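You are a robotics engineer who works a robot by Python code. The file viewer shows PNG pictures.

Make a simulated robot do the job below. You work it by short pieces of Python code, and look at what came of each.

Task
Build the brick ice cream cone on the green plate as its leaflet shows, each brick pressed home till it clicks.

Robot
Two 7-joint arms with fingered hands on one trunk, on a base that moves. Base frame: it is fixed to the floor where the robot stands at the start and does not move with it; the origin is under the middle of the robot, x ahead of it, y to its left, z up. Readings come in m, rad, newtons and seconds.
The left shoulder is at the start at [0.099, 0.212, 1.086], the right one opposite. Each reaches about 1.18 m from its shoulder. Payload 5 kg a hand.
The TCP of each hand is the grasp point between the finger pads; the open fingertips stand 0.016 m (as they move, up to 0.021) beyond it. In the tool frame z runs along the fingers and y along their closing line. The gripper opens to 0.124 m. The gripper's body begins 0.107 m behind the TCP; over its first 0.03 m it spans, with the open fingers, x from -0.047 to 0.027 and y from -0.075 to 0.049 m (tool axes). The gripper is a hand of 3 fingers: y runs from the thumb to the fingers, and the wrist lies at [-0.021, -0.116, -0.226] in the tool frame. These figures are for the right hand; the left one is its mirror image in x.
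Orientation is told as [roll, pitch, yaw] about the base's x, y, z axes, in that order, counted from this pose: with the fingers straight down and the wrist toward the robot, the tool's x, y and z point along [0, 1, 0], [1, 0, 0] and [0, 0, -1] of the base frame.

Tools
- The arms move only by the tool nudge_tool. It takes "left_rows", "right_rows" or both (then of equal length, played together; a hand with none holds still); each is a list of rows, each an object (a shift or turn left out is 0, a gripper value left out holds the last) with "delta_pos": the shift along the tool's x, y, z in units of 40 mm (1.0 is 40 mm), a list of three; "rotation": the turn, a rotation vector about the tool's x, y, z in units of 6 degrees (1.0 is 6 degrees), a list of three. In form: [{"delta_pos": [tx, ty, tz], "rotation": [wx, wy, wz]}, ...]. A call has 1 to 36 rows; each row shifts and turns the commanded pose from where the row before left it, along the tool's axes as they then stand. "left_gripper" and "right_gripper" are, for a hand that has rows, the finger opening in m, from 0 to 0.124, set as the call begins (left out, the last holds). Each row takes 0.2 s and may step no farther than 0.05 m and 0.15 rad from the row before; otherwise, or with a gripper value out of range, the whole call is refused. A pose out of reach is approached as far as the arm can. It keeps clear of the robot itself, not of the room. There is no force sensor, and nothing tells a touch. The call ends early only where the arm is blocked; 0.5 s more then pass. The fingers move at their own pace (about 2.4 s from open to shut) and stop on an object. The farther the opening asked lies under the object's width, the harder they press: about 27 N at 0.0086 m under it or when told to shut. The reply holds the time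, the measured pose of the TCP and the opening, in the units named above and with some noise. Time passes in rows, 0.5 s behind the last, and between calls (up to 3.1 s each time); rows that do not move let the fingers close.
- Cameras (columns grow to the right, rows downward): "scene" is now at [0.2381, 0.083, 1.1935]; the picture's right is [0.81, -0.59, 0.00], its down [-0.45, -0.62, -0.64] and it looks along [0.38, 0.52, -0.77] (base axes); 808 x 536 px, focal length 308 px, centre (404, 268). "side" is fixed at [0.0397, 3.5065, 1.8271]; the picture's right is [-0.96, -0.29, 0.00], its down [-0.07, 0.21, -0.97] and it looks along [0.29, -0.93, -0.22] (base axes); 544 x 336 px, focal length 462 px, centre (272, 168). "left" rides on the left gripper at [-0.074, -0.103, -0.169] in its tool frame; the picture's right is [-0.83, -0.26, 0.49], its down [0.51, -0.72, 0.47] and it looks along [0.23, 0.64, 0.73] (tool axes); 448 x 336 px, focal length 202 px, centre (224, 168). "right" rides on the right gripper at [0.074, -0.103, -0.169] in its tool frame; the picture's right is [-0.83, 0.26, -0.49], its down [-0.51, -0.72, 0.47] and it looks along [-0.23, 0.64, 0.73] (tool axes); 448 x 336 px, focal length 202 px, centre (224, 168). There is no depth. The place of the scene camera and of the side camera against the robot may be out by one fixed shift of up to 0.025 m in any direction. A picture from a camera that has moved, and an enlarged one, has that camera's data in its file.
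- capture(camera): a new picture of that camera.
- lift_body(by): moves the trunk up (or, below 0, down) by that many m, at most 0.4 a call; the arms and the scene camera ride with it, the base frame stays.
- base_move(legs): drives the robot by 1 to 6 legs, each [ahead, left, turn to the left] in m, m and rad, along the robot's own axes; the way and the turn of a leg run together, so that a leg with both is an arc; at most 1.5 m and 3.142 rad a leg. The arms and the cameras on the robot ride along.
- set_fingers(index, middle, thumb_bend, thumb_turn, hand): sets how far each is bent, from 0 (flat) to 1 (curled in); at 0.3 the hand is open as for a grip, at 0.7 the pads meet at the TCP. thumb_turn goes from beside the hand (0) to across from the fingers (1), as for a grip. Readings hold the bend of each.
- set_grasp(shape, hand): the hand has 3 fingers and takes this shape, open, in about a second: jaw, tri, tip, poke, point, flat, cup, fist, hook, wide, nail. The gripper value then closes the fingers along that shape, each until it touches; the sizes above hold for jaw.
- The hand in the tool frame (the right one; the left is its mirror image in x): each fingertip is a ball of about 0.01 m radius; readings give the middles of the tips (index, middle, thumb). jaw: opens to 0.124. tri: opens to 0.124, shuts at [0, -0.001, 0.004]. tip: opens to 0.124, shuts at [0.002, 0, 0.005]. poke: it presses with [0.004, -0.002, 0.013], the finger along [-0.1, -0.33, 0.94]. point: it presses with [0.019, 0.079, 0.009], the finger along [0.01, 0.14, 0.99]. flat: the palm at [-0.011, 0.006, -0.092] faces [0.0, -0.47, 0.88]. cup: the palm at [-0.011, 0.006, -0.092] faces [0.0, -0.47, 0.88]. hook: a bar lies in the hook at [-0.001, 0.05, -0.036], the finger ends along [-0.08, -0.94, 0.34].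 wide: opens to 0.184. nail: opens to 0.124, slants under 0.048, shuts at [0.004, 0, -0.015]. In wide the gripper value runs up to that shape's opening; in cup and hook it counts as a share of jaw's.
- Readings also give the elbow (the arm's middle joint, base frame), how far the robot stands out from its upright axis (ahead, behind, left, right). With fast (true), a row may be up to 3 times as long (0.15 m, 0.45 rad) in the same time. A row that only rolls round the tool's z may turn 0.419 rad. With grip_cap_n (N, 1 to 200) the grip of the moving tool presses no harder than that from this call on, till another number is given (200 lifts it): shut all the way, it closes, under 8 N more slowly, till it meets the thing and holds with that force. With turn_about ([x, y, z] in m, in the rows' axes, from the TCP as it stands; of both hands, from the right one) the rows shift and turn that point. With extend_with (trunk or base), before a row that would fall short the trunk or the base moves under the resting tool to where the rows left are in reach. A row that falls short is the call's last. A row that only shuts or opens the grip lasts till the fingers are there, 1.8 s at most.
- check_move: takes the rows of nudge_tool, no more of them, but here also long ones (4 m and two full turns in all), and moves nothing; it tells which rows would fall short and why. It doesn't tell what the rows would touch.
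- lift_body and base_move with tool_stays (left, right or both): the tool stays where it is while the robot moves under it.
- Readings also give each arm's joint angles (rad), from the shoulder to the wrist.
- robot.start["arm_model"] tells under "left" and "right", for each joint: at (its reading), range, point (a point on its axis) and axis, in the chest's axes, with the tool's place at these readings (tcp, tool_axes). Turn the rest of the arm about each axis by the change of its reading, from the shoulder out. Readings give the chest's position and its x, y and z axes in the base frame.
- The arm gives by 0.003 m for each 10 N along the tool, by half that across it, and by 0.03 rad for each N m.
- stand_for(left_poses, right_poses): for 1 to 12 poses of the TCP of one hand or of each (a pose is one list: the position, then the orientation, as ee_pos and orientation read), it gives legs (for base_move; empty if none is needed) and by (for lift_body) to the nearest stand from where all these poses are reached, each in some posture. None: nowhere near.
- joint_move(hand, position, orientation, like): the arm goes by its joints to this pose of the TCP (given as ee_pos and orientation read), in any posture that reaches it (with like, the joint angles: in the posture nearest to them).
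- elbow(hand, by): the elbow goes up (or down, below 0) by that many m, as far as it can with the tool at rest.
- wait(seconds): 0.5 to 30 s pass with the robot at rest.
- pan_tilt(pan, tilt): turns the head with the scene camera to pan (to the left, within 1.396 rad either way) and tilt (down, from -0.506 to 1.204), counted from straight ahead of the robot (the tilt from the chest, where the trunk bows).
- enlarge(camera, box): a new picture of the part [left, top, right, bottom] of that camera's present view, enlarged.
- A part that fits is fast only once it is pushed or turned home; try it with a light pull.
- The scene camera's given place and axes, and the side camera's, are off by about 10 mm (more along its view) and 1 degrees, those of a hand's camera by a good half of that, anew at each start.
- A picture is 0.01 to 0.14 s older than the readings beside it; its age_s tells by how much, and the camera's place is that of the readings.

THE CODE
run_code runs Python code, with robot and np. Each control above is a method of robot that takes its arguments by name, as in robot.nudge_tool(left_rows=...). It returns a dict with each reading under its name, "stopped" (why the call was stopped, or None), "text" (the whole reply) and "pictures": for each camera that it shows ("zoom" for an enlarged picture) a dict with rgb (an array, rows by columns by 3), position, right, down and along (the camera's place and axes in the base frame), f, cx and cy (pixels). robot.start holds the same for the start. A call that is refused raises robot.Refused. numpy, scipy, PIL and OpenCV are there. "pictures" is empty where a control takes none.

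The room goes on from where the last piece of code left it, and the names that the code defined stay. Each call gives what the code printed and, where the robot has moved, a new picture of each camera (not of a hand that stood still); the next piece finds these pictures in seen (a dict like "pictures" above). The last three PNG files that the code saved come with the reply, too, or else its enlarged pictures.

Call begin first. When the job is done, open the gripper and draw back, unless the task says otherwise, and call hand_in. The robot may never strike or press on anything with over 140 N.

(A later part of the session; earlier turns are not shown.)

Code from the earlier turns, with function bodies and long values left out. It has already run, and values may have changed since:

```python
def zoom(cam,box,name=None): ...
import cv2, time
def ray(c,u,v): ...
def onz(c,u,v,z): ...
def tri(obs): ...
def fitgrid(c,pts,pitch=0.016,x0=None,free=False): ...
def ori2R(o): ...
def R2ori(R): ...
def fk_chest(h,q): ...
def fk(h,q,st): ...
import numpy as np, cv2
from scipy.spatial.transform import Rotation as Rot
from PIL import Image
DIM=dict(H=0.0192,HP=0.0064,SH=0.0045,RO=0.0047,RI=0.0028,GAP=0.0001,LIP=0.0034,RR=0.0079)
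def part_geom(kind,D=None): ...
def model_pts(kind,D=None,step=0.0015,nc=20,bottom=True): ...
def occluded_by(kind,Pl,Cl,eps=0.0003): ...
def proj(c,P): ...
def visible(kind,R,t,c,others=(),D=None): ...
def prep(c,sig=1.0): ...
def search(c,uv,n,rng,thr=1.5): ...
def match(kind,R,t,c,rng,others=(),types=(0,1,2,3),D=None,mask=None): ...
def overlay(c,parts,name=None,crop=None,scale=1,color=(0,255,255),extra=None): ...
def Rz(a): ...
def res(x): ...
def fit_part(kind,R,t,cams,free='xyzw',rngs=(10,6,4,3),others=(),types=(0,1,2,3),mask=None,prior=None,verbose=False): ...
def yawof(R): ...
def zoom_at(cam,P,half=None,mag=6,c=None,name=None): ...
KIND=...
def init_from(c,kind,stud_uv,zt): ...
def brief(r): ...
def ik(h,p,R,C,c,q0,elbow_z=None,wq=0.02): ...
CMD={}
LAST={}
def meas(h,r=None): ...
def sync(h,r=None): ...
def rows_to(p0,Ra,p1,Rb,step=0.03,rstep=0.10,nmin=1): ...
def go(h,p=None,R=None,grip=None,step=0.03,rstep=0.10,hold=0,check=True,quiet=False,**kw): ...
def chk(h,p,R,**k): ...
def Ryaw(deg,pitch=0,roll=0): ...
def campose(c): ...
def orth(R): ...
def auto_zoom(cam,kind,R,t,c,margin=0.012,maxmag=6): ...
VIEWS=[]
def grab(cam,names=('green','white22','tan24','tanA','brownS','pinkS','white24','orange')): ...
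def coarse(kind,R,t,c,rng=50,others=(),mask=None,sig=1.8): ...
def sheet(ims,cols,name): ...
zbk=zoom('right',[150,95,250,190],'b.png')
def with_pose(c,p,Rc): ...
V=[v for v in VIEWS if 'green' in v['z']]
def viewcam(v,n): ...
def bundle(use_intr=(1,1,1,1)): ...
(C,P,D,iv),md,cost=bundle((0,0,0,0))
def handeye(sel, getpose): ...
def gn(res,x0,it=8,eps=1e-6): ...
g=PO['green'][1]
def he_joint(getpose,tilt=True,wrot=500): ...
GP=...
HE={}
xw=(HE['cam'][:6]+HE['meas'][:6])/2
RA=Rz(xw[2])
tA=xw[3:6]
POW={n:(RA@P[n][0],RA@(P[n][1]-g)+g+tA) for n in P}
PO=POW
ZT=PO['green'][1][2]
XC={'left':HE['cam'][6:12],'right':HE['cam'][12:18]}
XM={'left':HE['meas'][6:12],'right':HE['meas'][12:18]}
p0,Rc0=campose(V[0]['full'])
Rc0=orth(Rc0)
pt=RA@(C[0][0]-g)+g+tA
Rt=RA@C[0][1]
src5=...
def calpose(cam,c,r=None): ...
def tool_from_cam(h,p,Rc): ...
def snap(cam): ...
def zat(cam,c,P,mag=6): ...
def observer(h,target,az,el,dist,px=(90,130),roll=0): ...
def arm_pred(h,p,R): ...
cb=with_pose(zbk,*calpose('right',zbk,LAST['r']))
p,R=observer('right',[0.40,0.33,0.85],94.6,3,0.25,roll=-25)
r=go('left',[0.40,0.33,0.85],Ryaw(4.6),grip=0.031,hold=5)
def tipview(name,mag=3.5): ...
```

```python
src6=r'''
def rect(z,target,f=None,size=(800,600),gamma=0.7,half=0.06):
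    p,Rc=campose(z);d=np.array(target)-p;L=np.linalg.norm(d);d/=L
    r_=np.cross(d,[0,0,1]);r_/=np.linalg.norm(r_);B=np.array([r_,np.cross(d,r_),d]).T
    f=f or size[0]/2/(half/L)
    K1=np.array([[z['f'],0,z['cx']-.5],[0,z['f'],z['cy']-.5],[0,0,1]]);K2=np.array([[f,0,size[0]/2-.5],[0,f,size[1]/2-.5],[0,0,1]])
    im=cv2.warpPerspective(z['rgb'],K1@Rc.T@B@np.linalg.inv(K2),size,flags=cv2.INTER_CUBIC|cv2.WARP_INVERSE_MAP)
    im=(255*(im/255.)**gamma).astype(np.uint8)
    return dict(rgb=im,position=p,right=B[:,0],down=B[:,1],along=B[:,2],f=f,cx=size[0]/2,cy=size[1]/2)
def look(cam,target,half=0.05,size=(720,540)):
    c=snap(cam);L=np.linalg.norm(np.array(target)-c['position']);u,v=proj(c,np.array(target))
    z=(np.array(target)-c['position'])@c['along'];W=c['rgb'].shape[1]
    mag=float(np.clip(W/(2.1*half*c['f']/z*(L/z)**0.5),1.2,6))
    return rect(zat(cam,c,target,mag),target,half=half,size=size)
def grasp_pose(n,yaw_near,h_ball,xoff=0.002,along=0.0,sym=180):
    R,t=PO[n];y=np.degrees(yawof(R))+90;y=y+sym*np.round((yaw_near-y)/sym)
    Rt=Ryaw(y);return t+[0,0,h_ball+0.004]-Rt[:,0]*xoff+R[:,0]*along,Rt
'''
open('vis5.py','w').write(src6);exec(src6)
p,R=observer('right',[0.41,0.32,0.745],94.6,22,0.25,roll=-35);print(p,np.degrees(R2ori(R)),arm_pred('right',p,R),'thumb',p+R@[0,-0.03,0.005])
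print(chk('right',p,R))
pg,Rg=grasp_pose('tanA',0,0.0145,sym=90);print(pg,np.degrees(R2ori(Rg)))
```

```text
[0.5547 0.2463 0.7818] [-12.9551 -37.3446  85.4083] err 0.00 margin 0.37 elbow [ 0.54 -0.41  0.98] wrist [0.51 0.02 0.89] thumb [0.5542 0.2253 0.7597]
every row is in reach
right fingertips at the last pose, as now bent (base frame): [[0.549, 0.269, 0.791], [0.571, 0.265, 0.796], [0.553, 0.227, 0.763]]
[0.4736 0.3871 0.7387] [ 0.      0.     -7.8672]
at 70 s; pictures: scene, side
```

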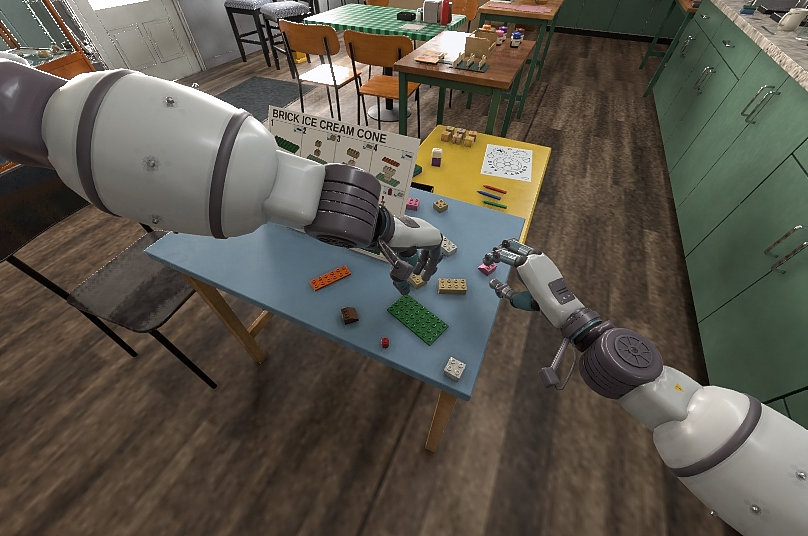

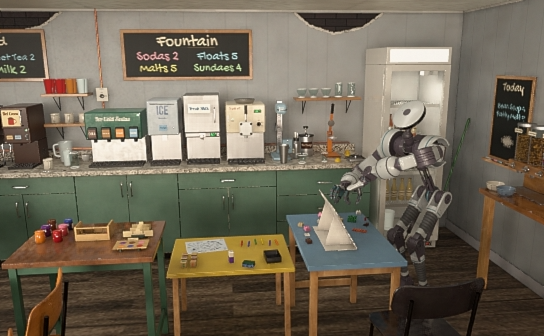

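```python
go('right',p+[0,0,0.005],R)
go('left',pg+[0,0,0.08],Rg,grip=0.047)
r=go('left',pg+[0,0,0.03],Rg,hold=2);print(r['left_fingertips'])
def tips(h='left'):
    pm,Rm=meas(h);return np.array([pm+Rm@t for t in LAST['r'][h+'_fingertips']])
ims=[]
for cam in('right','left','scene'):
    c=look(cam,PO['tanA'][1]+[0,0,0.02],0.06);ims.append(overlay(c,[(KIND[n],*PO[n]) for n in('tanA','tan24','green')],extra=tips()))
sheet(ims,2,'a.png')
```

```text
right at [0.5543 0.2461 0.7869] err mm [-0.4 -0.2  0.1] rot mrad [ 1.  4. -3.] open 0.0301 elbow [0.5449, -0.4075, 0.9985]
left at [0.4712 0.3874 0.8198] err mm [-2.4  0.3  1.1] rot mrad [1. 4. 3.] open 0.0446 elbow [-0.0442, 0.5567, 1.1647]
left at [0.4715 0.3859 0.7932] err mm [-2.1 -1.2 24.5] rot mrad [-3. -4.  4.] open 0.0446 elbow [-0.0446, 0.5597, 1.1457]
[[-0.0074, 0.0318, 0.0047], [0.015, 0.0339, 0.004], [0.0002, -0.0337, 0.0034]]
at 74 s; pictures: scene, right, left, side, a.png
```

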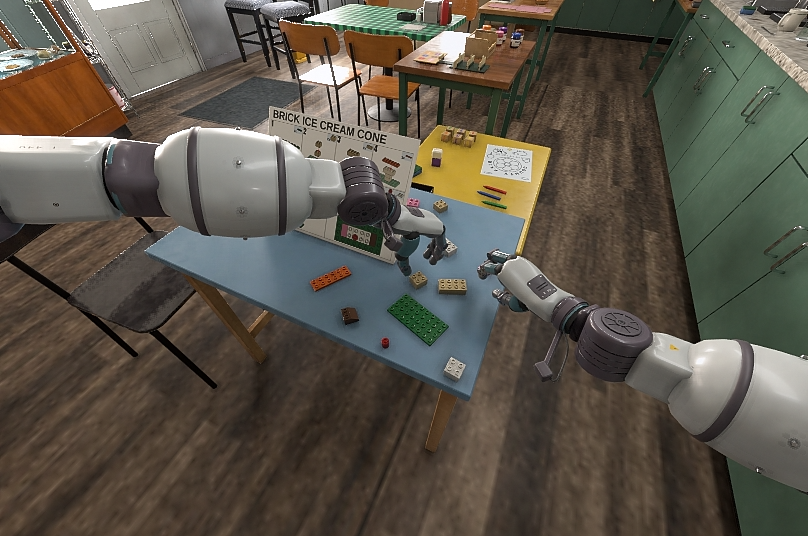

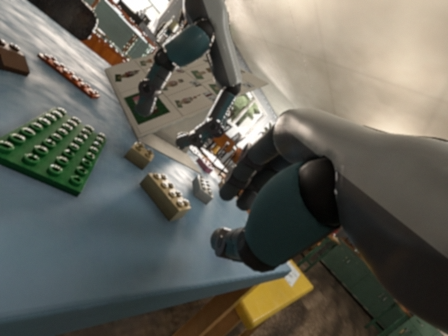

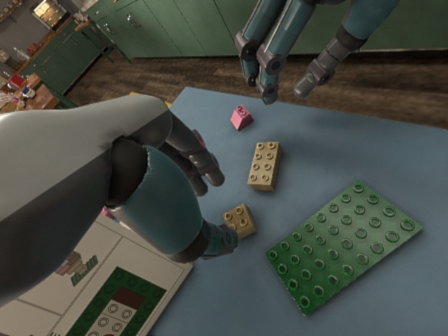

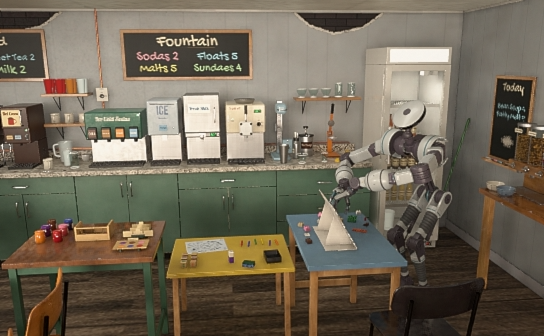

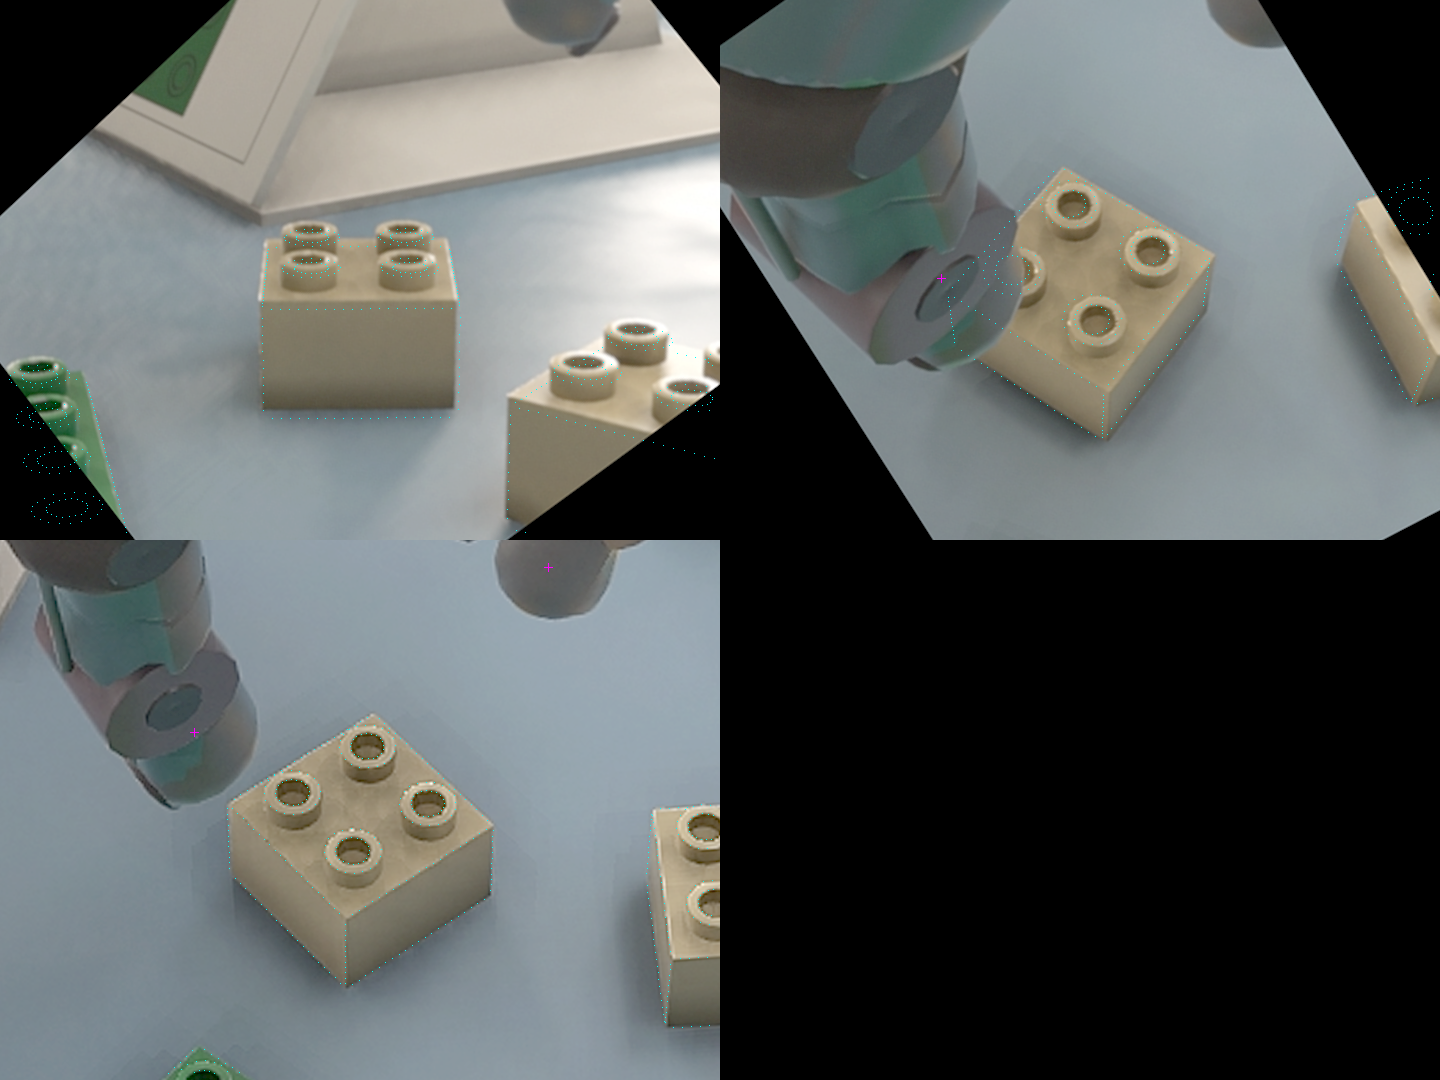

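```python
print(r['text'])
print(robot.check_move(left_rows=[{'delta_pos':[0,0,0.5]}]*3)['text'])
```

```text
time: 73.9
left_ee_pos: [0.4715, 0.3859, 0.7932]
left_orientation: [-0.002, -0.004, -0.133]
left_opening: 0.0446
left_shape: jaw
left_bend: [0.55, 0.55, 0.57, 1.0]
left_fingertips: [[-0.0074, 0.0318, 0.0047], [0.015, 0.0339, 0.004], [0.0002, -0.0337, 0.0034]]
left_joint angles: [-1.154, 2.56, 1.321, 1.792, 1.15, -0.675, 0.421]
left_elbow: [-0.0446, 0.5597, 1.1457]
left hand out of reach, approached as far as the arm can: row 2 (row 2: joint 1, 2 at its end (1 is at the shoulder); short by 0.026 m and 0.0 rad)
right_ee_pos: [0.5542, 0.2458, 0.7872]
right_orientation: [-0.221, -0.652, 1.485]
right_opening: 0.03
right_shape: jaw
right_bend: [0.6, 0.61, 0.6, 1.0]
right_fingertips: [[0.0076, 0.0234, 0.0051], [-0.0151, 0.0245, 0.0051], [-0.0001, -0.0261, 0.0047]]
right_joint angles: [0.831, 1.161, -0.878, 2.155, -0.431, -0.424, 1.283]
right_elbow: [0.5441, -0.4098, 1.0004]
left joints allow a turn about the tool's z of: [0.0, 0.0]
trunk travel left (down, up): [-0.395, 0.168]
robot x, y, heading: [-0.0385, -0.1107, 0.846]
stands out: [0.778, 0.273, 0.529, 0.731]
chest position: [0.0005, -0.0621, 1.2102]
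chest axes: [[0.5753, 0.6468, -0.5006], [-0.7472, 0.6646, 0.0], [0.3327, 0.3741, 0.8657]]
head pan, tilt: [0.0, 0.852]
left hand would fall short: row 1, 2, 3 (row 1: joint 1, 2 at its end (1 is at the shoulder); short by 0.011 m and 0.0 rad; another posture of the arm reaches the last pose; with extend_with the robot looks for a place from which the rows are in reach)
left fingertips at the last pose, as now bent (base frame): [[0.503, 0.373, 0.729], [0.506, 0.395, 0.73], [0.437, 0.39, 0.73]]
at 74 s; pictures: scene, side
```

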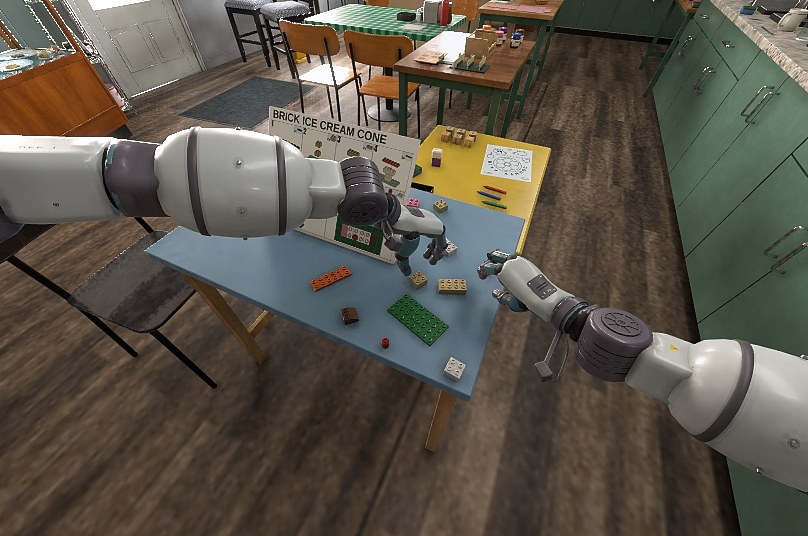

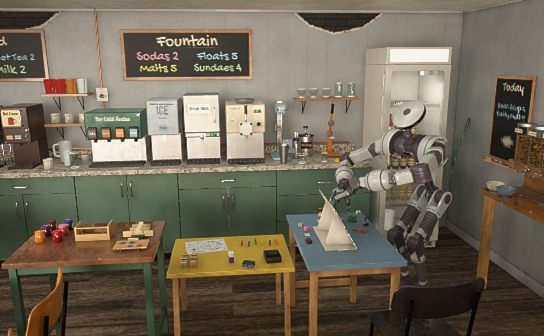

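```python
src3b=r'''
def go(h,p=None,R=None,grip=None,step=0.03,rstep=0.10,hold=0,check=True,quiet=False,**kw):
    p0,Ra=CMD[h];p=p0 if p is None else np.array(p,float);R=Ra if R is None else R
    rows=rows_to(p0,Ra,p,R,step,rstep)+[{}]*hold
    if check:
        t=robot.check_move(**{h+'_rows':rows_to(p0,Ra,p,R,0.03,0.1)[:36]})['text']
        if 'every row is in reach' not in t: raise RuntimeError('not moved: '+t)
    for i in range(0,len(rows),36):
        a={h+'_rows':rows[i:i+36]}
        if grip is not None: a[h+'_gripper']=grip
        r=robot.nudge_tool(**a,**kw);LAST['r']=r
        if r['stopped'] or 'out of reach' in r['text']:
            print('STOPPED',r['stopped']);sync(h);raise RuntimeError(r['text'])
    known=('time','left_','right_','trunk travel','robot x','stands out','chest ','head pan')
    ex=[l for l in r['text'].split('\n') if not l.startswith(known) and 'joints allow a turn' not in l]
    if ex: print('NOTE',ex)
    CMD[h]=(p,R);pm,Rm=meas(h)
    if not quiet: print(h,'at',pm,'err mm',((pm-p)*1000).round(1),'rot mrad',(Rot.from_matrix(Rm@R.T).as_rotvec()*1000).round(0),'open',r[h+'_opening'],'elbow',r[h+'_elbow'])
    return r
'''
exec(src3b);open('mot2.py','w').write(src3b)
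sync('left')
go('left',[0.43,0.37,0.92]);r=go('left',[0.12,0.45,1.05],Ryaw(10));print(r['left_joint angles'])
st=LAST['r'];Cc=np.array(st['chest axes']).T;cc=np.array(st['chest position'])
q,e,Pj,m=ik('left',np.array([0.18,0.42,1.02]),Ryaw(10),Cc,cc,np.array([1.6,0.9,-1.5,2.3,0.8,-1.2,0.9]),elbow_z=1.12);print(q,e,Pj[3],m)
q0=np.array(st['left_joint angles'])
for s in np.linspace(0,1,9):
    p_,R_,P_=fk('left',q0+(q-q0)*s,st);print(p_.round(2),P_[3].round(2))
```

```text
left at [0.4278 0.3697 0.921 ] err mm [-2.2 -0.3  1. ] rot mrad [ 1. -4. -1.] open 0.0446 elbow [-0.0843, 0.5663, 1.2554]
left at [0.1195 0.4487 1.05  ] err mm [-0.5 -1.3  0. ] rot mrad [ 3. -9. -1.] open 0.0451 elbow [-0.4406, 0.4695, 1.2309]
[-0.487, 1.698, 1.213, 2.417, 1.55, -1.026, 0.349]
[ 1.5957  1.2053 -0.8633  2.4227  1.3267 -1.2807  0.4951] 2.608363339160315e-05 [-0.3511  0.5198  1.1203] 0.09060360699276204
[0.12 0.45 1.05] [-0.44  0.47  1.23]
[0.09 0.47 1.05] [-0.46  0.45  1.22]
[0.08 0.48 1.04] [-0.48  0.44  1.2 ]
[0.07 0.49 1.03] [-0.48  0.43  1.18]
[0.08 0.48 1.02] [-0.48  0.44  1.15]
[0.1  0.47 1.02] [-0.46  0.45  1.12]
[0.12 0.46 1.01] [-0.43  0.47  1.1 ]
[0.15 0.44 1.02] [-0.39  0.49  1.1 ]
[0.18 0.42 1.02] [-0.35  0.52  1.12]
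at 78 s; pictures: scene, left, side
```

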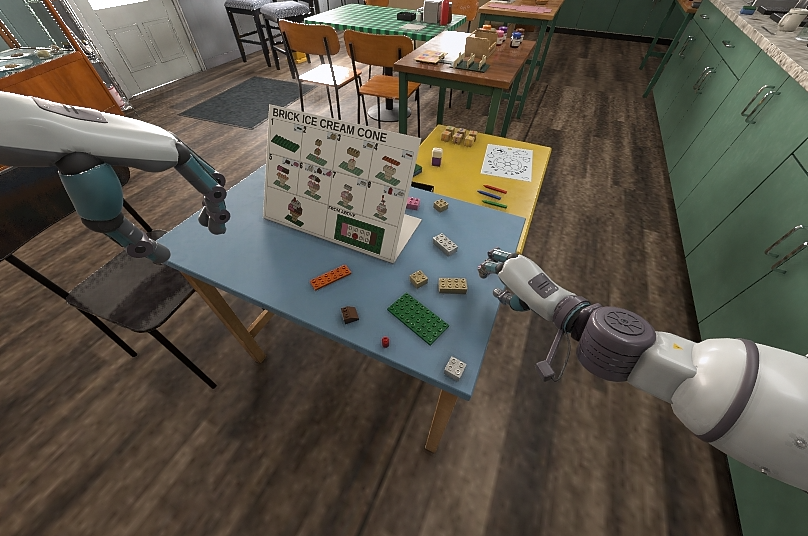

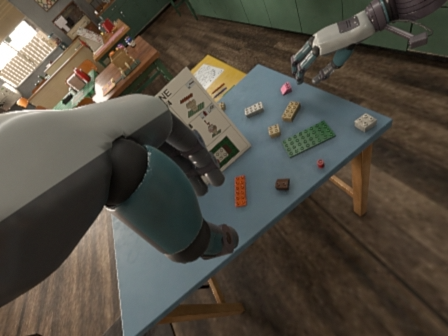

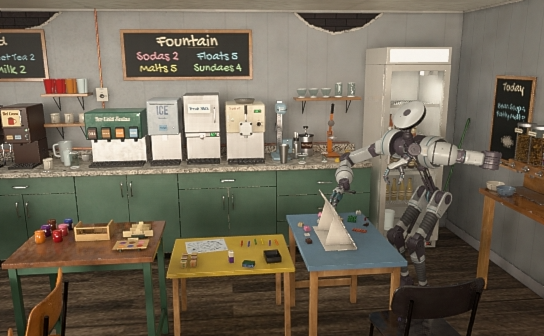

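```python
r=robot.joint_move(hand='left',position=[0.18,0.42,1.02],orientation=[0,0,np.radians(10)],like=q.tolist());LAST['r']=r;brief(r)
CMD['left']=(np.array([0.18,0.42,1.02]),Ryaw(10))
r=go('left',[0.42,0.37,0.88],Rg);print(r['left_joint angles'])
r=go('left',pg+[0,0,0.07],Rg);print(r['left_joint angles'])
r=go('left',pg+[0,0,0.025],Rg,hold=2,grip=0.049);print(r['left_joint angles'],tips())
ims=[]
for cam in('right','left','scene'):
    c=look(cam,PO['tanA'][1]+[0,0,0.02],0.06,size=(600,450));ims.append(overlay(c,[(KIND[n],*PO[n]) for n in('tanA','tan24','green')],extra=tips()))
sheet(ims,3,'a.png')
```

```text
t 85.5 stopped None
left [0.1792, 0.4198, 1.0196] [-0.005, -0.002, 0.177] open 0.0451 elbow [-0.3514, 0.5198, 1.1226] q [1.613, 1.215, -0.88, 2.424, 1.333, -1.269, 0.501]
right [0.5541, 0.2458, 0.7867] [-0.222, -0.653, 1.487] open 0.03 elbow [0.5473, -0.4074, 1.0006] q [0.841, 1.168, -0.876, 2.168, -0.415, -0.429, 1.272]
chest [0.0013, -0.0621, 1.2027] [0.573, 0.6442, -0.5067] base [-0.0385, -0.1107, 0.846] trunk [-0.389, 0.174] out [0.707, 0.275, 0.737, 0.732]
left at [0.4181 0.3697 0.8787] err mm [-1.9 -0.3 -1.3] rot mrad [0. 3. 1.] open 0.0451 elbow [-0.1084, 0.5325, 1.0115]
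[1.562, 0.646, -1.141, 1.993, 1.068, -1.189, 0.244]
left at [0.4729 0.3861 0.8077] err mm [-0.7 -1.  -1. ] rot mrad [0. 2. 3.] open 0.0451 elbow [-0.0658, 0.5152, 0.9843]
[1.524, 0.55, -1.192, 1.799, 1.016, -1.087, 0.159]
left at [0.4735 0.3872 0.7621] err mm [-0.1  0.1 -1.6] rot mrad [0. 3. 3.] open 0.0478 elbow [-0.0741, 0.5017, 0.9608]
[1.471, 0.541, -1.208, 1.759, 0.976, -1.033, 0.133] [[0.506  0.3754 0.7573]
 [0.5085 0.3971 0.7578]
 [0.4389 0.3922 0.7573]]
at 91 s; pictures: scene, left, side, a.png
```

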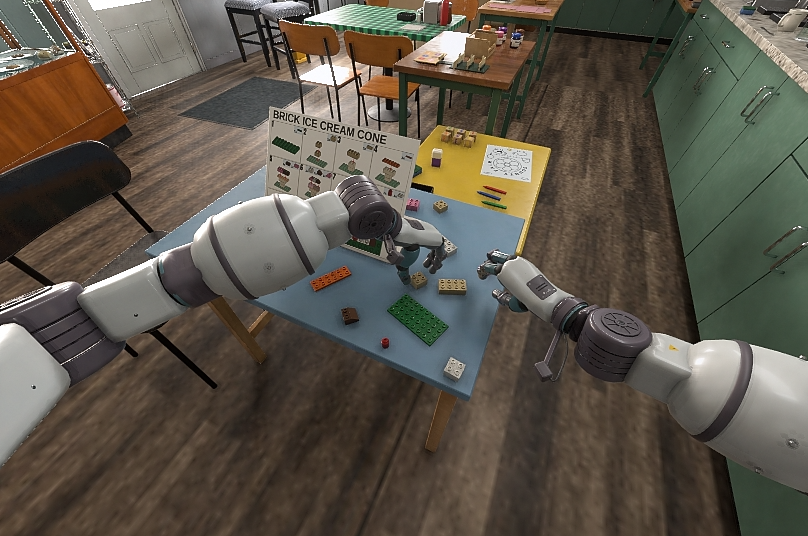

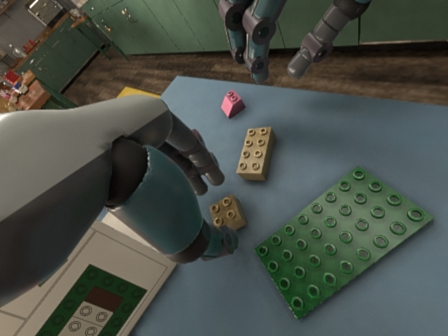

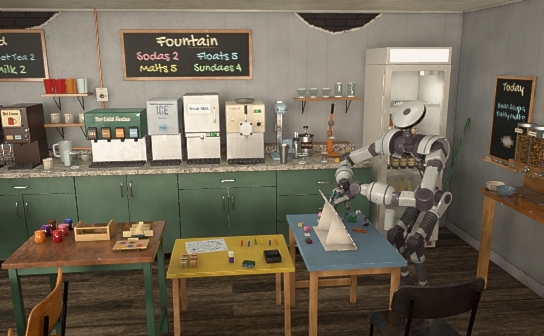

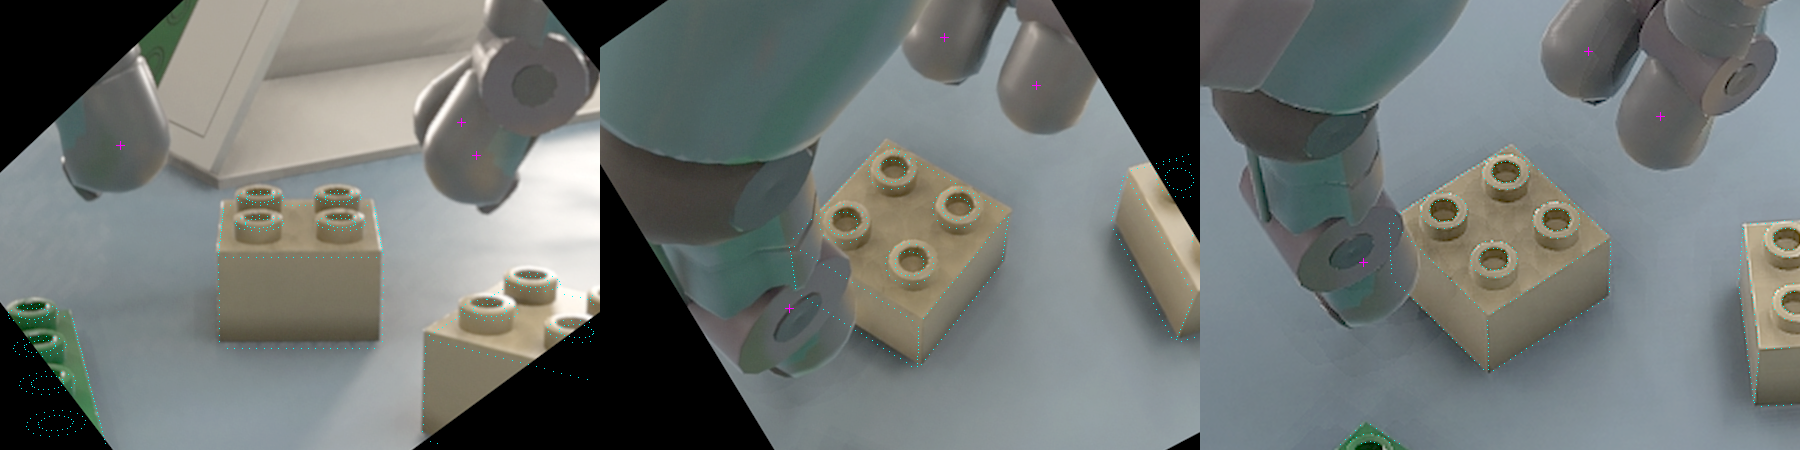

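```python
r=go('left',pg+[0,0,0.001],step=0.012,hold=1)
def tri_look(target,parts=(),half=0.05,name='a.png',cams=('right','left','scene'),size=(600,450),extra=True):
    ims=[]
    for cam in cams:
        c=look(cam,np.array(target),half,size=size);ims.append(overlay(c,parts,extra=tips() if extra else None))
    if name: sheet(ims,3,name)
    return ims
def pp(*ns): return [(KIND[n],*PO[n]) for n in ns]
i1=tri_look(PO['tanA'][1]+[0,0,0.015],pp('tanA'),name=None)
r=go('left',grip=0.021,hold=3);print(r['left_fingertips'])
i2=tri_look(PO['tanA'][1]+[0,0,0.015],pp('tanA'),name=None)
pm,Rm=meas('left');HELD=(Rm.T@PO['tanA'][0],Rm.T@(PO['tanA'][1]-pm))
r=go('left',pg+[0,0,0.05],step=0.012,hold=1)
def held_pose(h='left'):
    pm,Rm=meas(h);return Rm@HELD[0],pm+Rm@HELD[1]
i3=tri_look(held_pose()[1]+[0,0,0.015],[(KIND['tanA'],*held_pose())],name=None)
sheet(i1+i2+i3,3,'a.png')
```

```text
left at [0.4735 0.3871 0.7382] err mm [-0.1  0.  -1.5] rot mrad [0. 3. 3.] open 0.0478 elbow [-0.0733, 0.4993, 0.9497]
left at [0.4735 0.3872 0.7384] err mm [-0.1  0.1 -1.3] rot mrad [0. 3. 3.] open 0.0278 elbow [-0.0765, 0.4957, 0.9498]
[[-0.0084, 0.0227, 0.0045], [0.015, 0.0245, 0.0042], [0.0004, -0.0238, 0.0026]]
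left at [0.4732 0.3874 0.7896] err mm [-0.4  0.3  0.9] rot mrad [2. 2. 3.] open 0.0287 elbow [-0.0694, 0.5076, 0.9699]
at 95 s; pictures: scene, left, side, a.png
```

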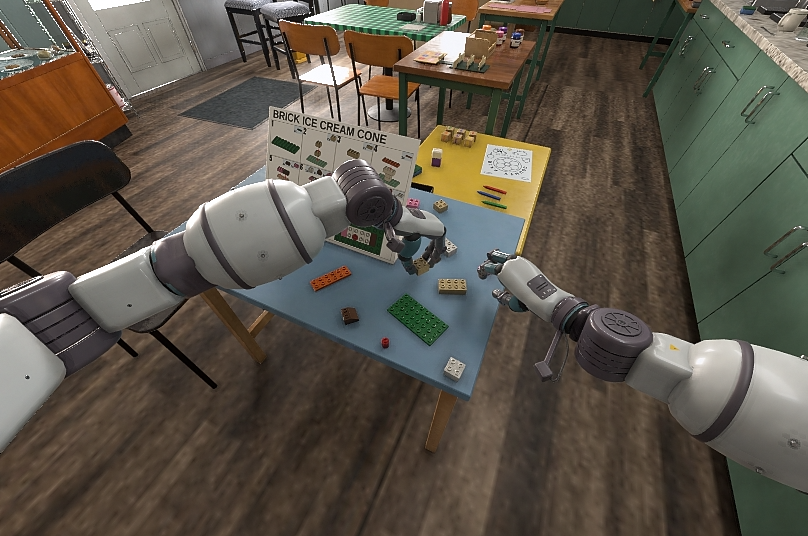

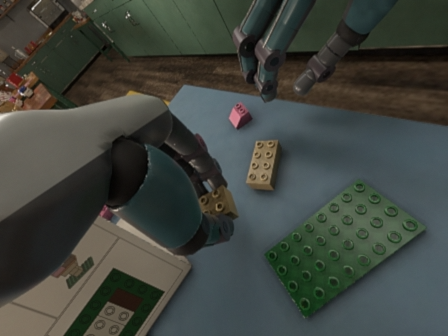

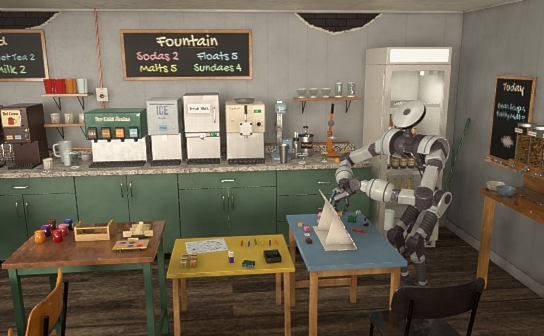

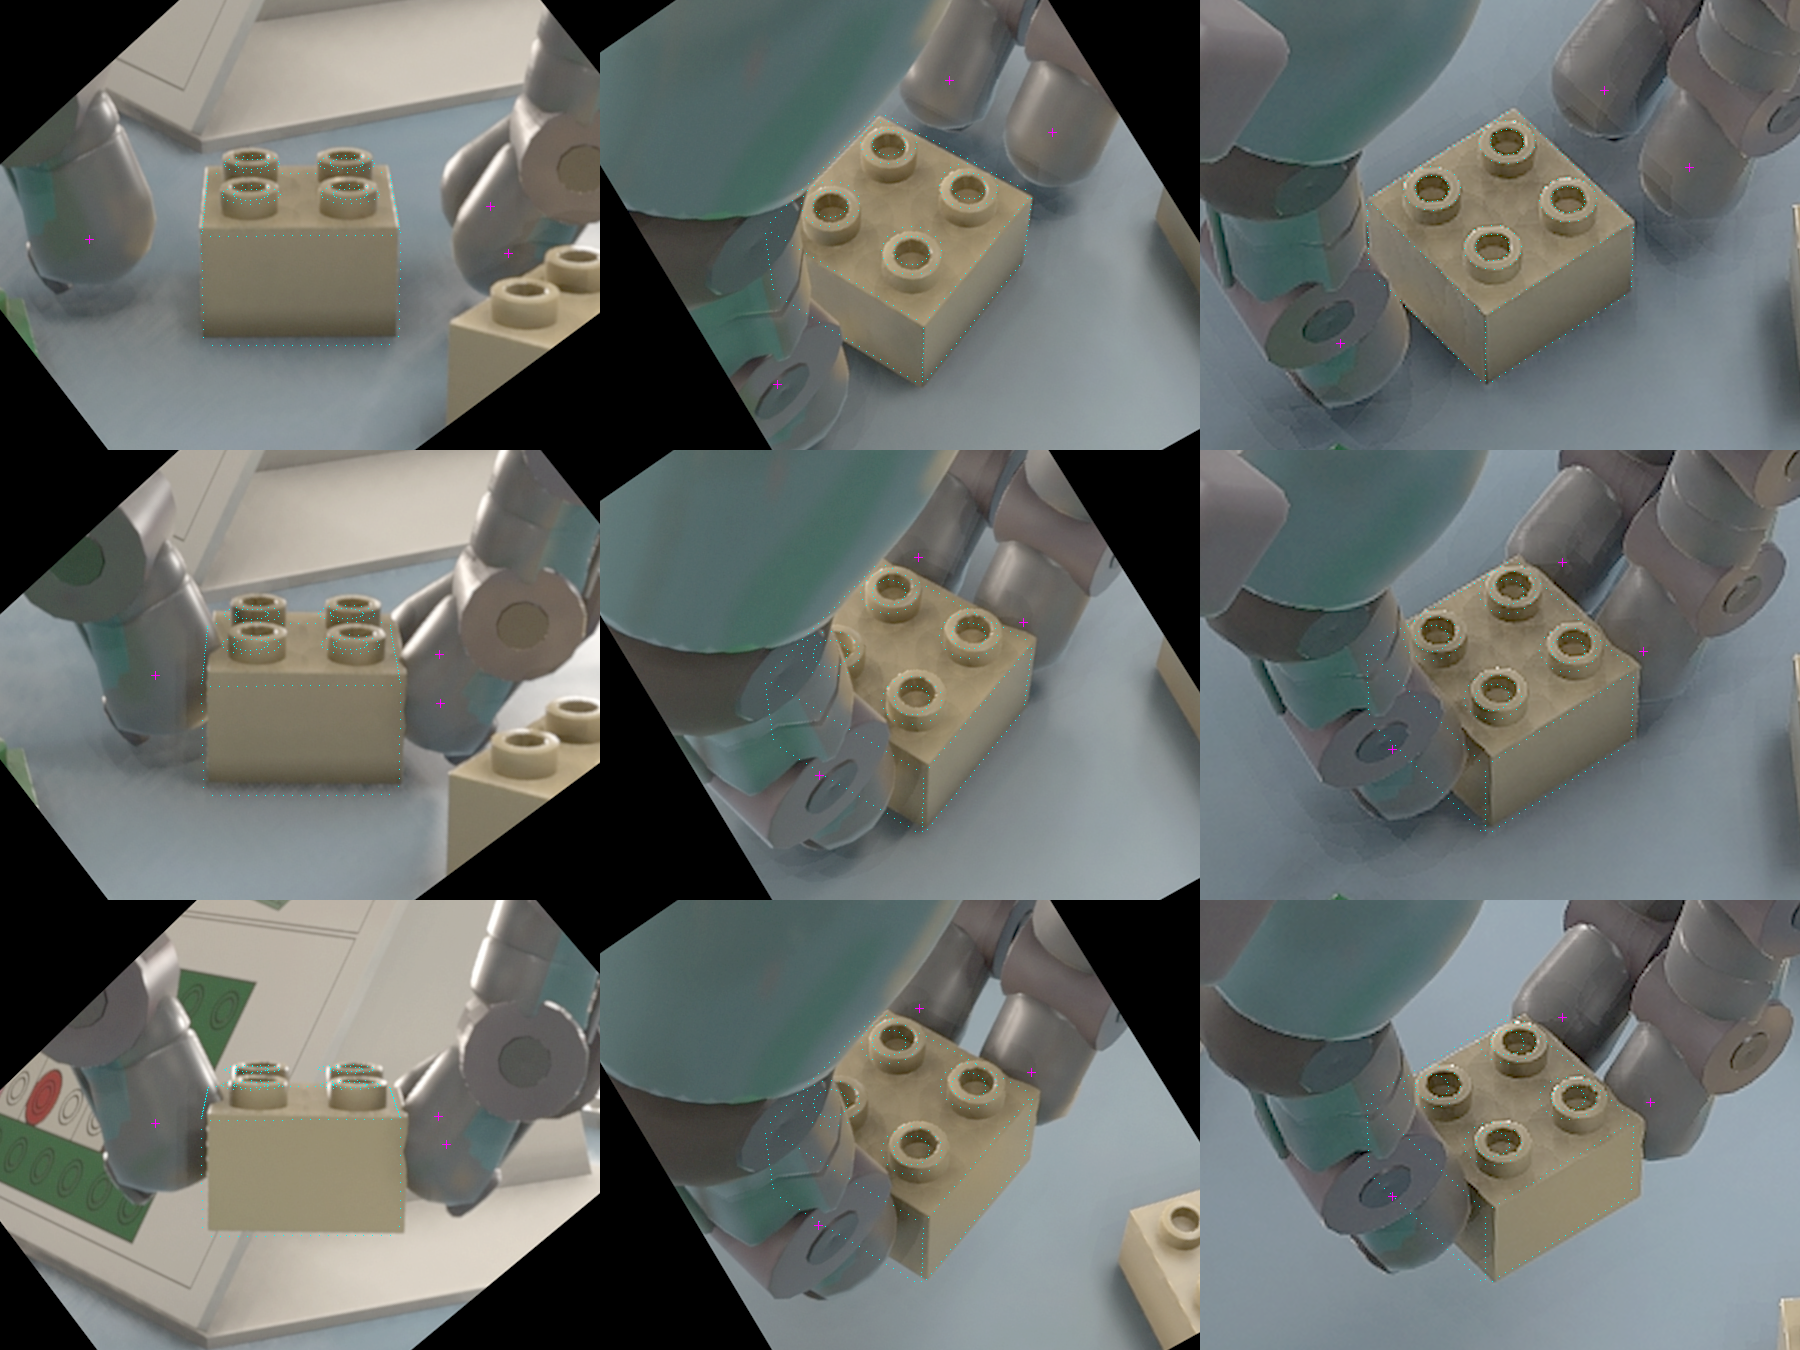

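```python
src7=r'''
BOT=0.00034
def hand_balls(h):
    pm,Rm=meas(h);T=np.array(LAST['r'][h+'_fingertips']);B=[]
    def chain(ps,rs):
        for i in range(len(ps)-1):
            for s in np.linspace(0,1,6): B.append(np.r_[pm+Rm@(ps[i]*(1-s)+ps[i+1]*s),rs[i]*(1-s)+rs[i+1]*s])
    chain([T[2],T[2]+[0,-0.013,-0.023],T[2]+[0,-0.017,-0.042],np.array([0,-0.04,-0.075]),np.array([0,-0.035,-0.1])],[0.0105,0.015,0.016,0.024,0.024])
    for F in T[:2]: chain([F,F+[0,0.013,-0.015],F+[0,0.02,-0.05]],[0.009,0.0115,0.0115])
    return np.array(B)
def free_of(B,W,C):
    d=C-W;L=np.linalg.norm(d,axis=1,keepdims=True);d=d/L
    o=B[None,:,:3]-W[:,None];s=(o*d[:,None]).sum(2)
    dist=np.linalg.norm(o-s[...,None]*d[:,None],axis=2)
    return ~((dist<B[None,:,3])&(s>0.003)).any(1)
TOWER={}   # name -> (yaw, offset) in the plate's frame
def on_plate(n,G=None):
    G=G or PO['green'];w,o=TOWER[n];return G[0]@Rz(w),G[1]+G[0]@np.array(o)
def scene_parts(G=None): return [(KIND['green'],*(G or PO['green']))]+[(KIND[n],*on_plate(n,G)) for n in TOWER]
def shots(targets,cams=('right','left','scene')):
    """targets: list of (point, half size)"""
    out=[]
    for cam in cams:
        c=snap(cam);zs=[]
        for target,half in targets:
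            target=np.array(target);L=np.linalg.norm(target-c['position']);z=(target-c['position'])@c['along'];H,W=c['rgb'].shape[:2]
            u,v=proj(c,target)
            if z<0.03 or not(-10<u<W+10 and -10<v<H+10): continue
            mag=float(np.clip(H/(2*half*c['f']/z*(L/z)**0.5),1.2,6))
            zs.append(zat(cam,c,target,mag))
        out.append(dict(cam=cam,pose=campose(c),z=zs))
    return out
def joint(SH_,n,Rh,th,free_tower=False,rngs=(6,4,3,2,2),do_coarse=True,hands=('left',),name='a.png',verbose=True,lock_tilt=False,show=None,half=0.045):
    """fits cameras, the plate (with what is built) and one free part n (or None)"""
    B=np.vstack([hand_balls(h) for h in hands]) if hands else np.zeros((1,4))
    G=PO['green'];CP=[s['pose'] for s in SH_];CP0=list(CP);G0=G;Rh0=Rh
    ctr=th.copy() if n else G[1]+[0,0,0.03]
    def cam_of(i,z,CP): return with_pose(z,*CP[i])
    def mk(R,t,c): return lambda P,K: free_of(B,P@R.T+t,np.array(c['position']))
    if do_coarse:
        for i,s in enumerate(SH_):
            if not s['z']: continue
            c=cam_of(i,s['z'][-1],CP);parts=scene_parts(G);k,R,t=parts[0]
            try: t2,inf=coarse(k,R,t,c,rng=9,others=parts[1:]+([(KIND[n],Rh,th)] if n else []),mask=mk(R,t,c))
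            except Exception as e: continue
            if inf[2]>0.5: CP[i]=(CP[i][0]-(t2-t),CP[i][1])
        if n:
            A=np.eye(3)*0.02;b=np.zeros(3)
            for i,s in enumerate(SH_):
                if not s['z']: continue
                c=cam_of(i,s['z'][0],CP)
                try: t2,inf=coarse(KIND[n],Rh,th,c,rng=16,others=scene_parts(G),mask=mk(Rh,th,c))
                except Exception as e: continue
                if not inf[2]>0.4: continue
                d=th-c['position'];d/=np.linalg.norm(d);M=np.eye(3)-np.outer(d,d);A+=M;b+=M@(t2-th)
            th=th+np.linalg.solve(A,b)
    nc=len(SH_)
    for rng in rngs:
        parts=scene_parts(G)+([(KIND[n],Rh,th)] if n else []);M=[]
        for i,s in enumerate(SH_):
            for z in s['z']:
                c=cam_of(i,z,CP)
                for j,(k,R,t) in enumerate(parts):
                    m=match(k,R,t,c,rng,[p for jj,p in enumerate(parts) if jj!=j],mask=mk(R,t,c))
                    if len(m[0])==0: continue
                    held=bool(n) and j==len(parts)-1
                    L=m[1] if held else (m[1]@R.T+t-G[1])@G[0]
                    w=1.0 if held or j>0 else 0.5
                    M.append((i,z,held,L,m[2],m[3],w,m[4],j))
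        def unp(x):
            cp=[]
            for i in range(nc):
                d=x[6*i:6*i+6];Q=Rot.from_rotvec(d[3:]*0.001).as_matrix();cp.append((ctr+Q@(CP[i][0]-ctr)+d[:3]*0.001,Q@CP[i][1]))
            d=x[6*nc:6*nc+3];G2=(Rz(d[2]*0.01)@G[0],G[1]+[d[0]*0.001,d[1]*0.001,0])
            d=x[6*nc+3:]
            return cp,G2,((Rot.from_rotvec(d[3:]*0.01).as_matrix()@Rh,th+d[:3]*0.001) if n else None)
        def res(x):
            cp,G2,Hh=unp(x);o=[]
            for i,z,held,L,uv,nn,w,_,_ in M:
                R,t=Hh if held else G2
                X=(L@R.T+t-cp[i][0])@cp[i][1];o.append(((X[:,:2]/X[:,2:]*z['f']+[z['cx'],z['cy']]-uv)*nn).sum(1))
            pr=[]
            for i in range(nc):
                Q=cp[i][1]@CP0[i][1].T;k=0.5 if SH_[i]['cam']=='scene' else 1
                pr+=[(cp[i][0]+Q@(ctr-CP0[i][0])-ctr)*1000/0.7*3*k,Rot.from_matrix(Q).as_rotvec()*1000/1.5*3*k]
            pr.append(x[6*nc:]*0.02)
            if n and lock_tilt: pr.append(Rot.from_matrix(Hh[0]@Rh0.T).as_rotvec()*([300,300,0] if KIND[n][0]!='round' else 100))
            return np.concatenate(o+pr)
        wts=np.concatenate([np.full(len(m[3]),m[6]) for m in M]);x=np.zeros(6*nc+9);fs=max(0.6,rng/4)
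        r=res(x);J=np.stack([(res(x+1e-4*e)-r)/1e-4 for e in np.eye(len(x))],1);r0=r
        for it in range(12):
            r=r0+J@x;w=np.ones(len(r));w[:len(wts)]=wts/(1+(r[:len(wts)]/(fs*(3 if it<2 else 1)))**2)
            x=x-np.linalg.solve(J.T@(J*w[:,None]),J.T@(w*r))
        CP,G,Hh=unp(x)
        if n: Rh,th=Hh
    r=res(x);k=0;q={}
    for i,z,held,L,uv,nn,w,tot,j in M:
        rr=r[k:k+len(L)];k+=len(L);key=(SH_[i]['cam'][0],'H' if held else 'S');a=q.setdefault(key,[0,0]);a[0]+=int((np.abs(rr)<1).sum());a[1]+=tot
    if verbose: print('  fit',{a+b:'%d/%d'%tuple(v) for (a,b),v in q.items()},'plate moved mm',((G[1]-G0[1])[:2]*1000).round(2),'deg %.2f'%np.degrees(yawof(G[0]@G0[0].T)))
    if name:
        ims=[];parts=scene_parts(G)+([(KIND[n],Rh,th)] if n else [])
        for i,s in enumerate(SH_):
            if not s['z']: continue
            c=rect(cam_of(i,s['z'][0],CP),(ctr+[0,0,0.004]) if show is None else show,half=half,size=(640,520));im=c['rgb'].copy()
            for j,(k,R,t) in enumerate(parts):
                ok,P,T,K=visible(k,R,t,c,[p for jj,p in enumerate(parts) if jj!=j]);ok&=mk(R,t,c)(P,K)
                for u,v in proj(c,P[ok]@R.T+t).astype(int): im[v,u]=(255,0,255) if n and j==len(parts)-1 else (0,255,255)
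            ims.append(im)
        sheet(ims,3,name)
    return dict(G=G,H=(Rh,th) if n else None,CP=dict(zip([s['cam'] for s in SH_],CP)))
SLOT={}
def slot_pose(n,G=None):
    G=G or PO['green'];w,o=SLOT[n];return G[0]@Rz(w),G[1]+G[0]@np.array(o)
def offset(n,F,verbose=True):
    Rs,ts=slot_pose(n,F['G']);Rh,th=F['H'];d=th-ts
    rv=Rot.from_matrix(Rh@Rs.T).as_rotvec()
    if verbose: print('  %s offset mm (x,y,z)'%n,(d*1000).round(2),'turn deg',np.degrees(rv).round(2))
    return d,rv
'''
open('vis6.py','w').write(src7);exec(src7)
HB=0.0192;HPl=0.0064
# plate frame: +x along the long side toward the robot's right (-y of the room), +y away from the robot
z1=HPl;z2=z1+HB;z3=z2+HB;z4=z3+HB;z5=z4+HPl;z6=z5+HB;z7=z6+HB;z8=z7+HB;z9=z8+HPl
SLOT.update(tanA=(np.pi/2,(0,0,z1)),tanB=(np.pi/2,(0,0,z2)),tan24=(0,(0,0,z3)),orange=(0,(0,0,z4)),pink23=(0,(-0.024,0,z5)),brown23=(0,(0.024,0,z5)),
  pinkS=(np.pi,(-0.032,0,z6)),white22=(np.pi/2,(0,0,z6)),brownS=(0,(0.032,0,z6)),white24=(0,(0,0,z7)),whiteP=(np.pi/2,(0,0,z8)),red=(0,(-0.008,-0.008,z9)))
def tool_for(Rb,tb):
    R=Rb@HELD[0].T;return tb-R@HELD[1],R
Rs,ts=slot_pose('tanA');pt_,Rt_=tool_for(Rs,ts+[0,0,0.010]);print(pt_,np.degrees(R2ori(Rt_)))
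go('left',pt_+[0,0,0.03],Rt_);go('left',pt_,Rt_,step=0.012,hold=2)
def measure(n,name='a.png',H=None,**k):
    Rh,th=H or held_pose();S_=shots([(th+[0,0,0.004],0.03),(PO['green'][1]+[0,0,0.01],0.06)])
    F=joint(S_,n,Rh,th,name=name,**k);F['S']=S_;F['d'],F['rv']=offset(n,F);return F
t0=time.time();F=measure('tanA');print(time.time()-t0)
```

```text
[0.4013 0.3142 0.7548] [0.     0.1719 4.7956]
left at [0.4008 0.3124 0.7864] err mm [-0.5 -1.8  1.6] rot mrad [ 2. -1.  2.] open 0.0287 elbow [-0.1174, 0.4947, 0.9383]
left at [0.402  0.3126 0.7546] err mm [ 0.7 -1.6 -0.2] rot mrad [3. 1. 3.] open 0.0282 elbow [-0.1224, 0.4882, 0.9312]
  fit {'rS': '1149/1405', 'rH': '477/550', 'lS': '827/1081', 'lH': '352/378', 'sS': '1675/1806', 'sH': '278/374'} plate moved mm [ 0.3  -0.12] deg 0.01
  tanA offset mm (x,y,z) [ 0.81 -1.39 10.39] turn deg [-0.07  1.26  0.02]
10.28920316696167
at 97 s; pictures: scene, left, side, a.png
```

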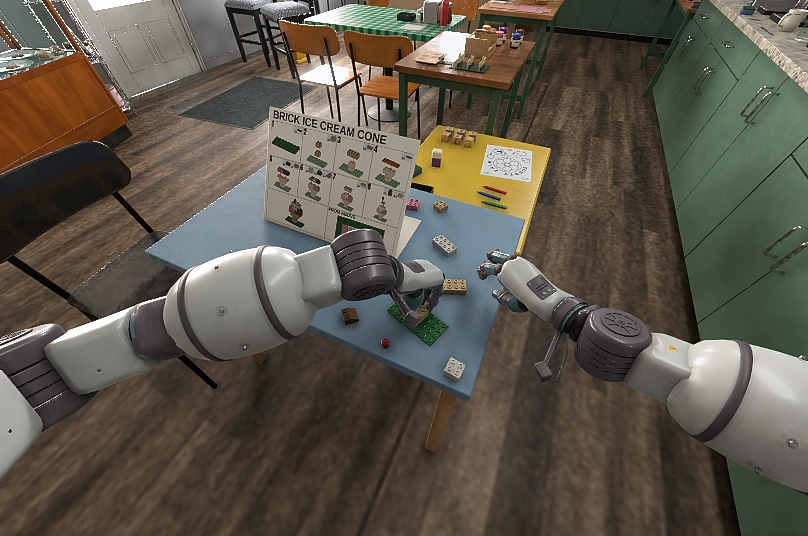

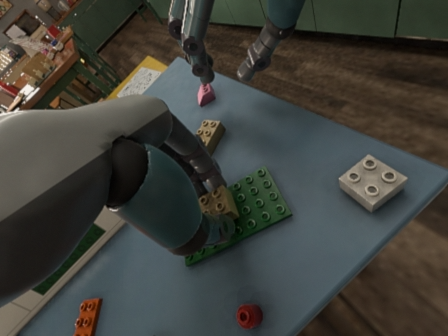

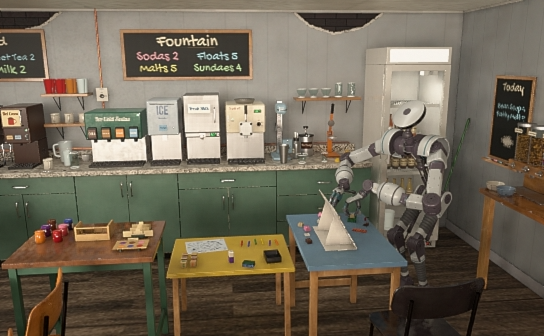

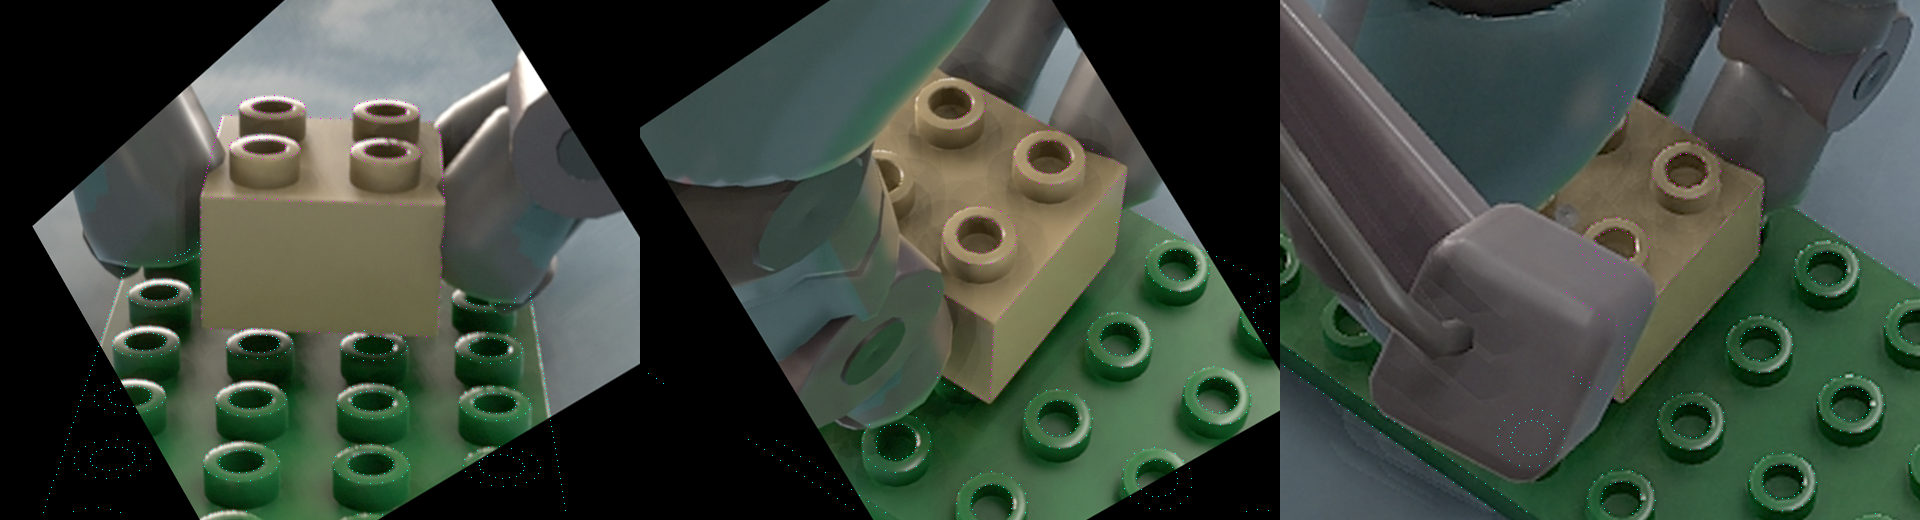

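```python
c=snap('scene')
def leaf_view(c,box,name,z0=None):
    z=with_pose(zoom('scene',box),*campose(c))
    # plane of the leaflet from its corners
    A=LEAF;ex=A[1]-A[0];ex/=np.linalg.norm(ex);ey=A[2]-A[1];ey-=ex*(ex@ey);ey/=np.linalg.norm(ey);nrm=np.cross(ex,ey)
    H,W=z['rgb'].shape[:2];cs=[]
    for u,v in[(0,0),(W,0),(W,H),(0,H)]:
        p,d=ray(z,u,v);X=p+d*((A[0]-p)@nrm)/(d@nrm);cs.append([(X-A[0])@ex,-(X-A[0])@ey])
    cs=np.array(cs);cs-=cs.min(0);s=1200/cs[:,0].max();cs*=s
    Hm=cv2.getPerspectiveTransform(np.float32([(0,0),(W,0),(W,H),(0,H)]),np.float32(cs))
    im=cv2.warpPerspective(z['rgb'],Hm,(1200,int(cs[:,1].max())),flags=cv2.INTER_CUBIC)
    Image.fromarray((255*(im/im.max())**0.65).astype(np.uint8)).save(name)
s0=VIEWS[0]['full'];s0=with_pose(s0,*calpose('scene',s0))
vr=VIEWS[-1];r1=with_pose(vr['full'],*calpose('right',vr['full'],vr['r']))
BR=onz(s0,393,264,ZT);BL=onz(s0,264,217,ZT);TR=tri([(s0,420,138),(r1,240,47)]);print(BL,BR,TR,onz(r1,178,188,ZT),onz(r1,50,166,ZT))
LEAF=np.array([BL,BR,TR[0]])
leaf_view(c,[295,125,415,200],'a.png');leaf_view(c,[262,150,360,215],'b.png');leaf_view(c,[322,165,420,230],'c.png')
```

```text
[0.3027 0.8705 0.7202] [0.4676 0.4766 0.7202] (array([0.604 , 0.5371, 0.9854]), [np.float64(0.0017723133544462494), np.float64(0.0017723133544459795)]) [0.6406 0.5518 0.7202] [0.4612 0.4753 0.7202]
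at 97 s; pictures: a.png, b.png, c.png
```

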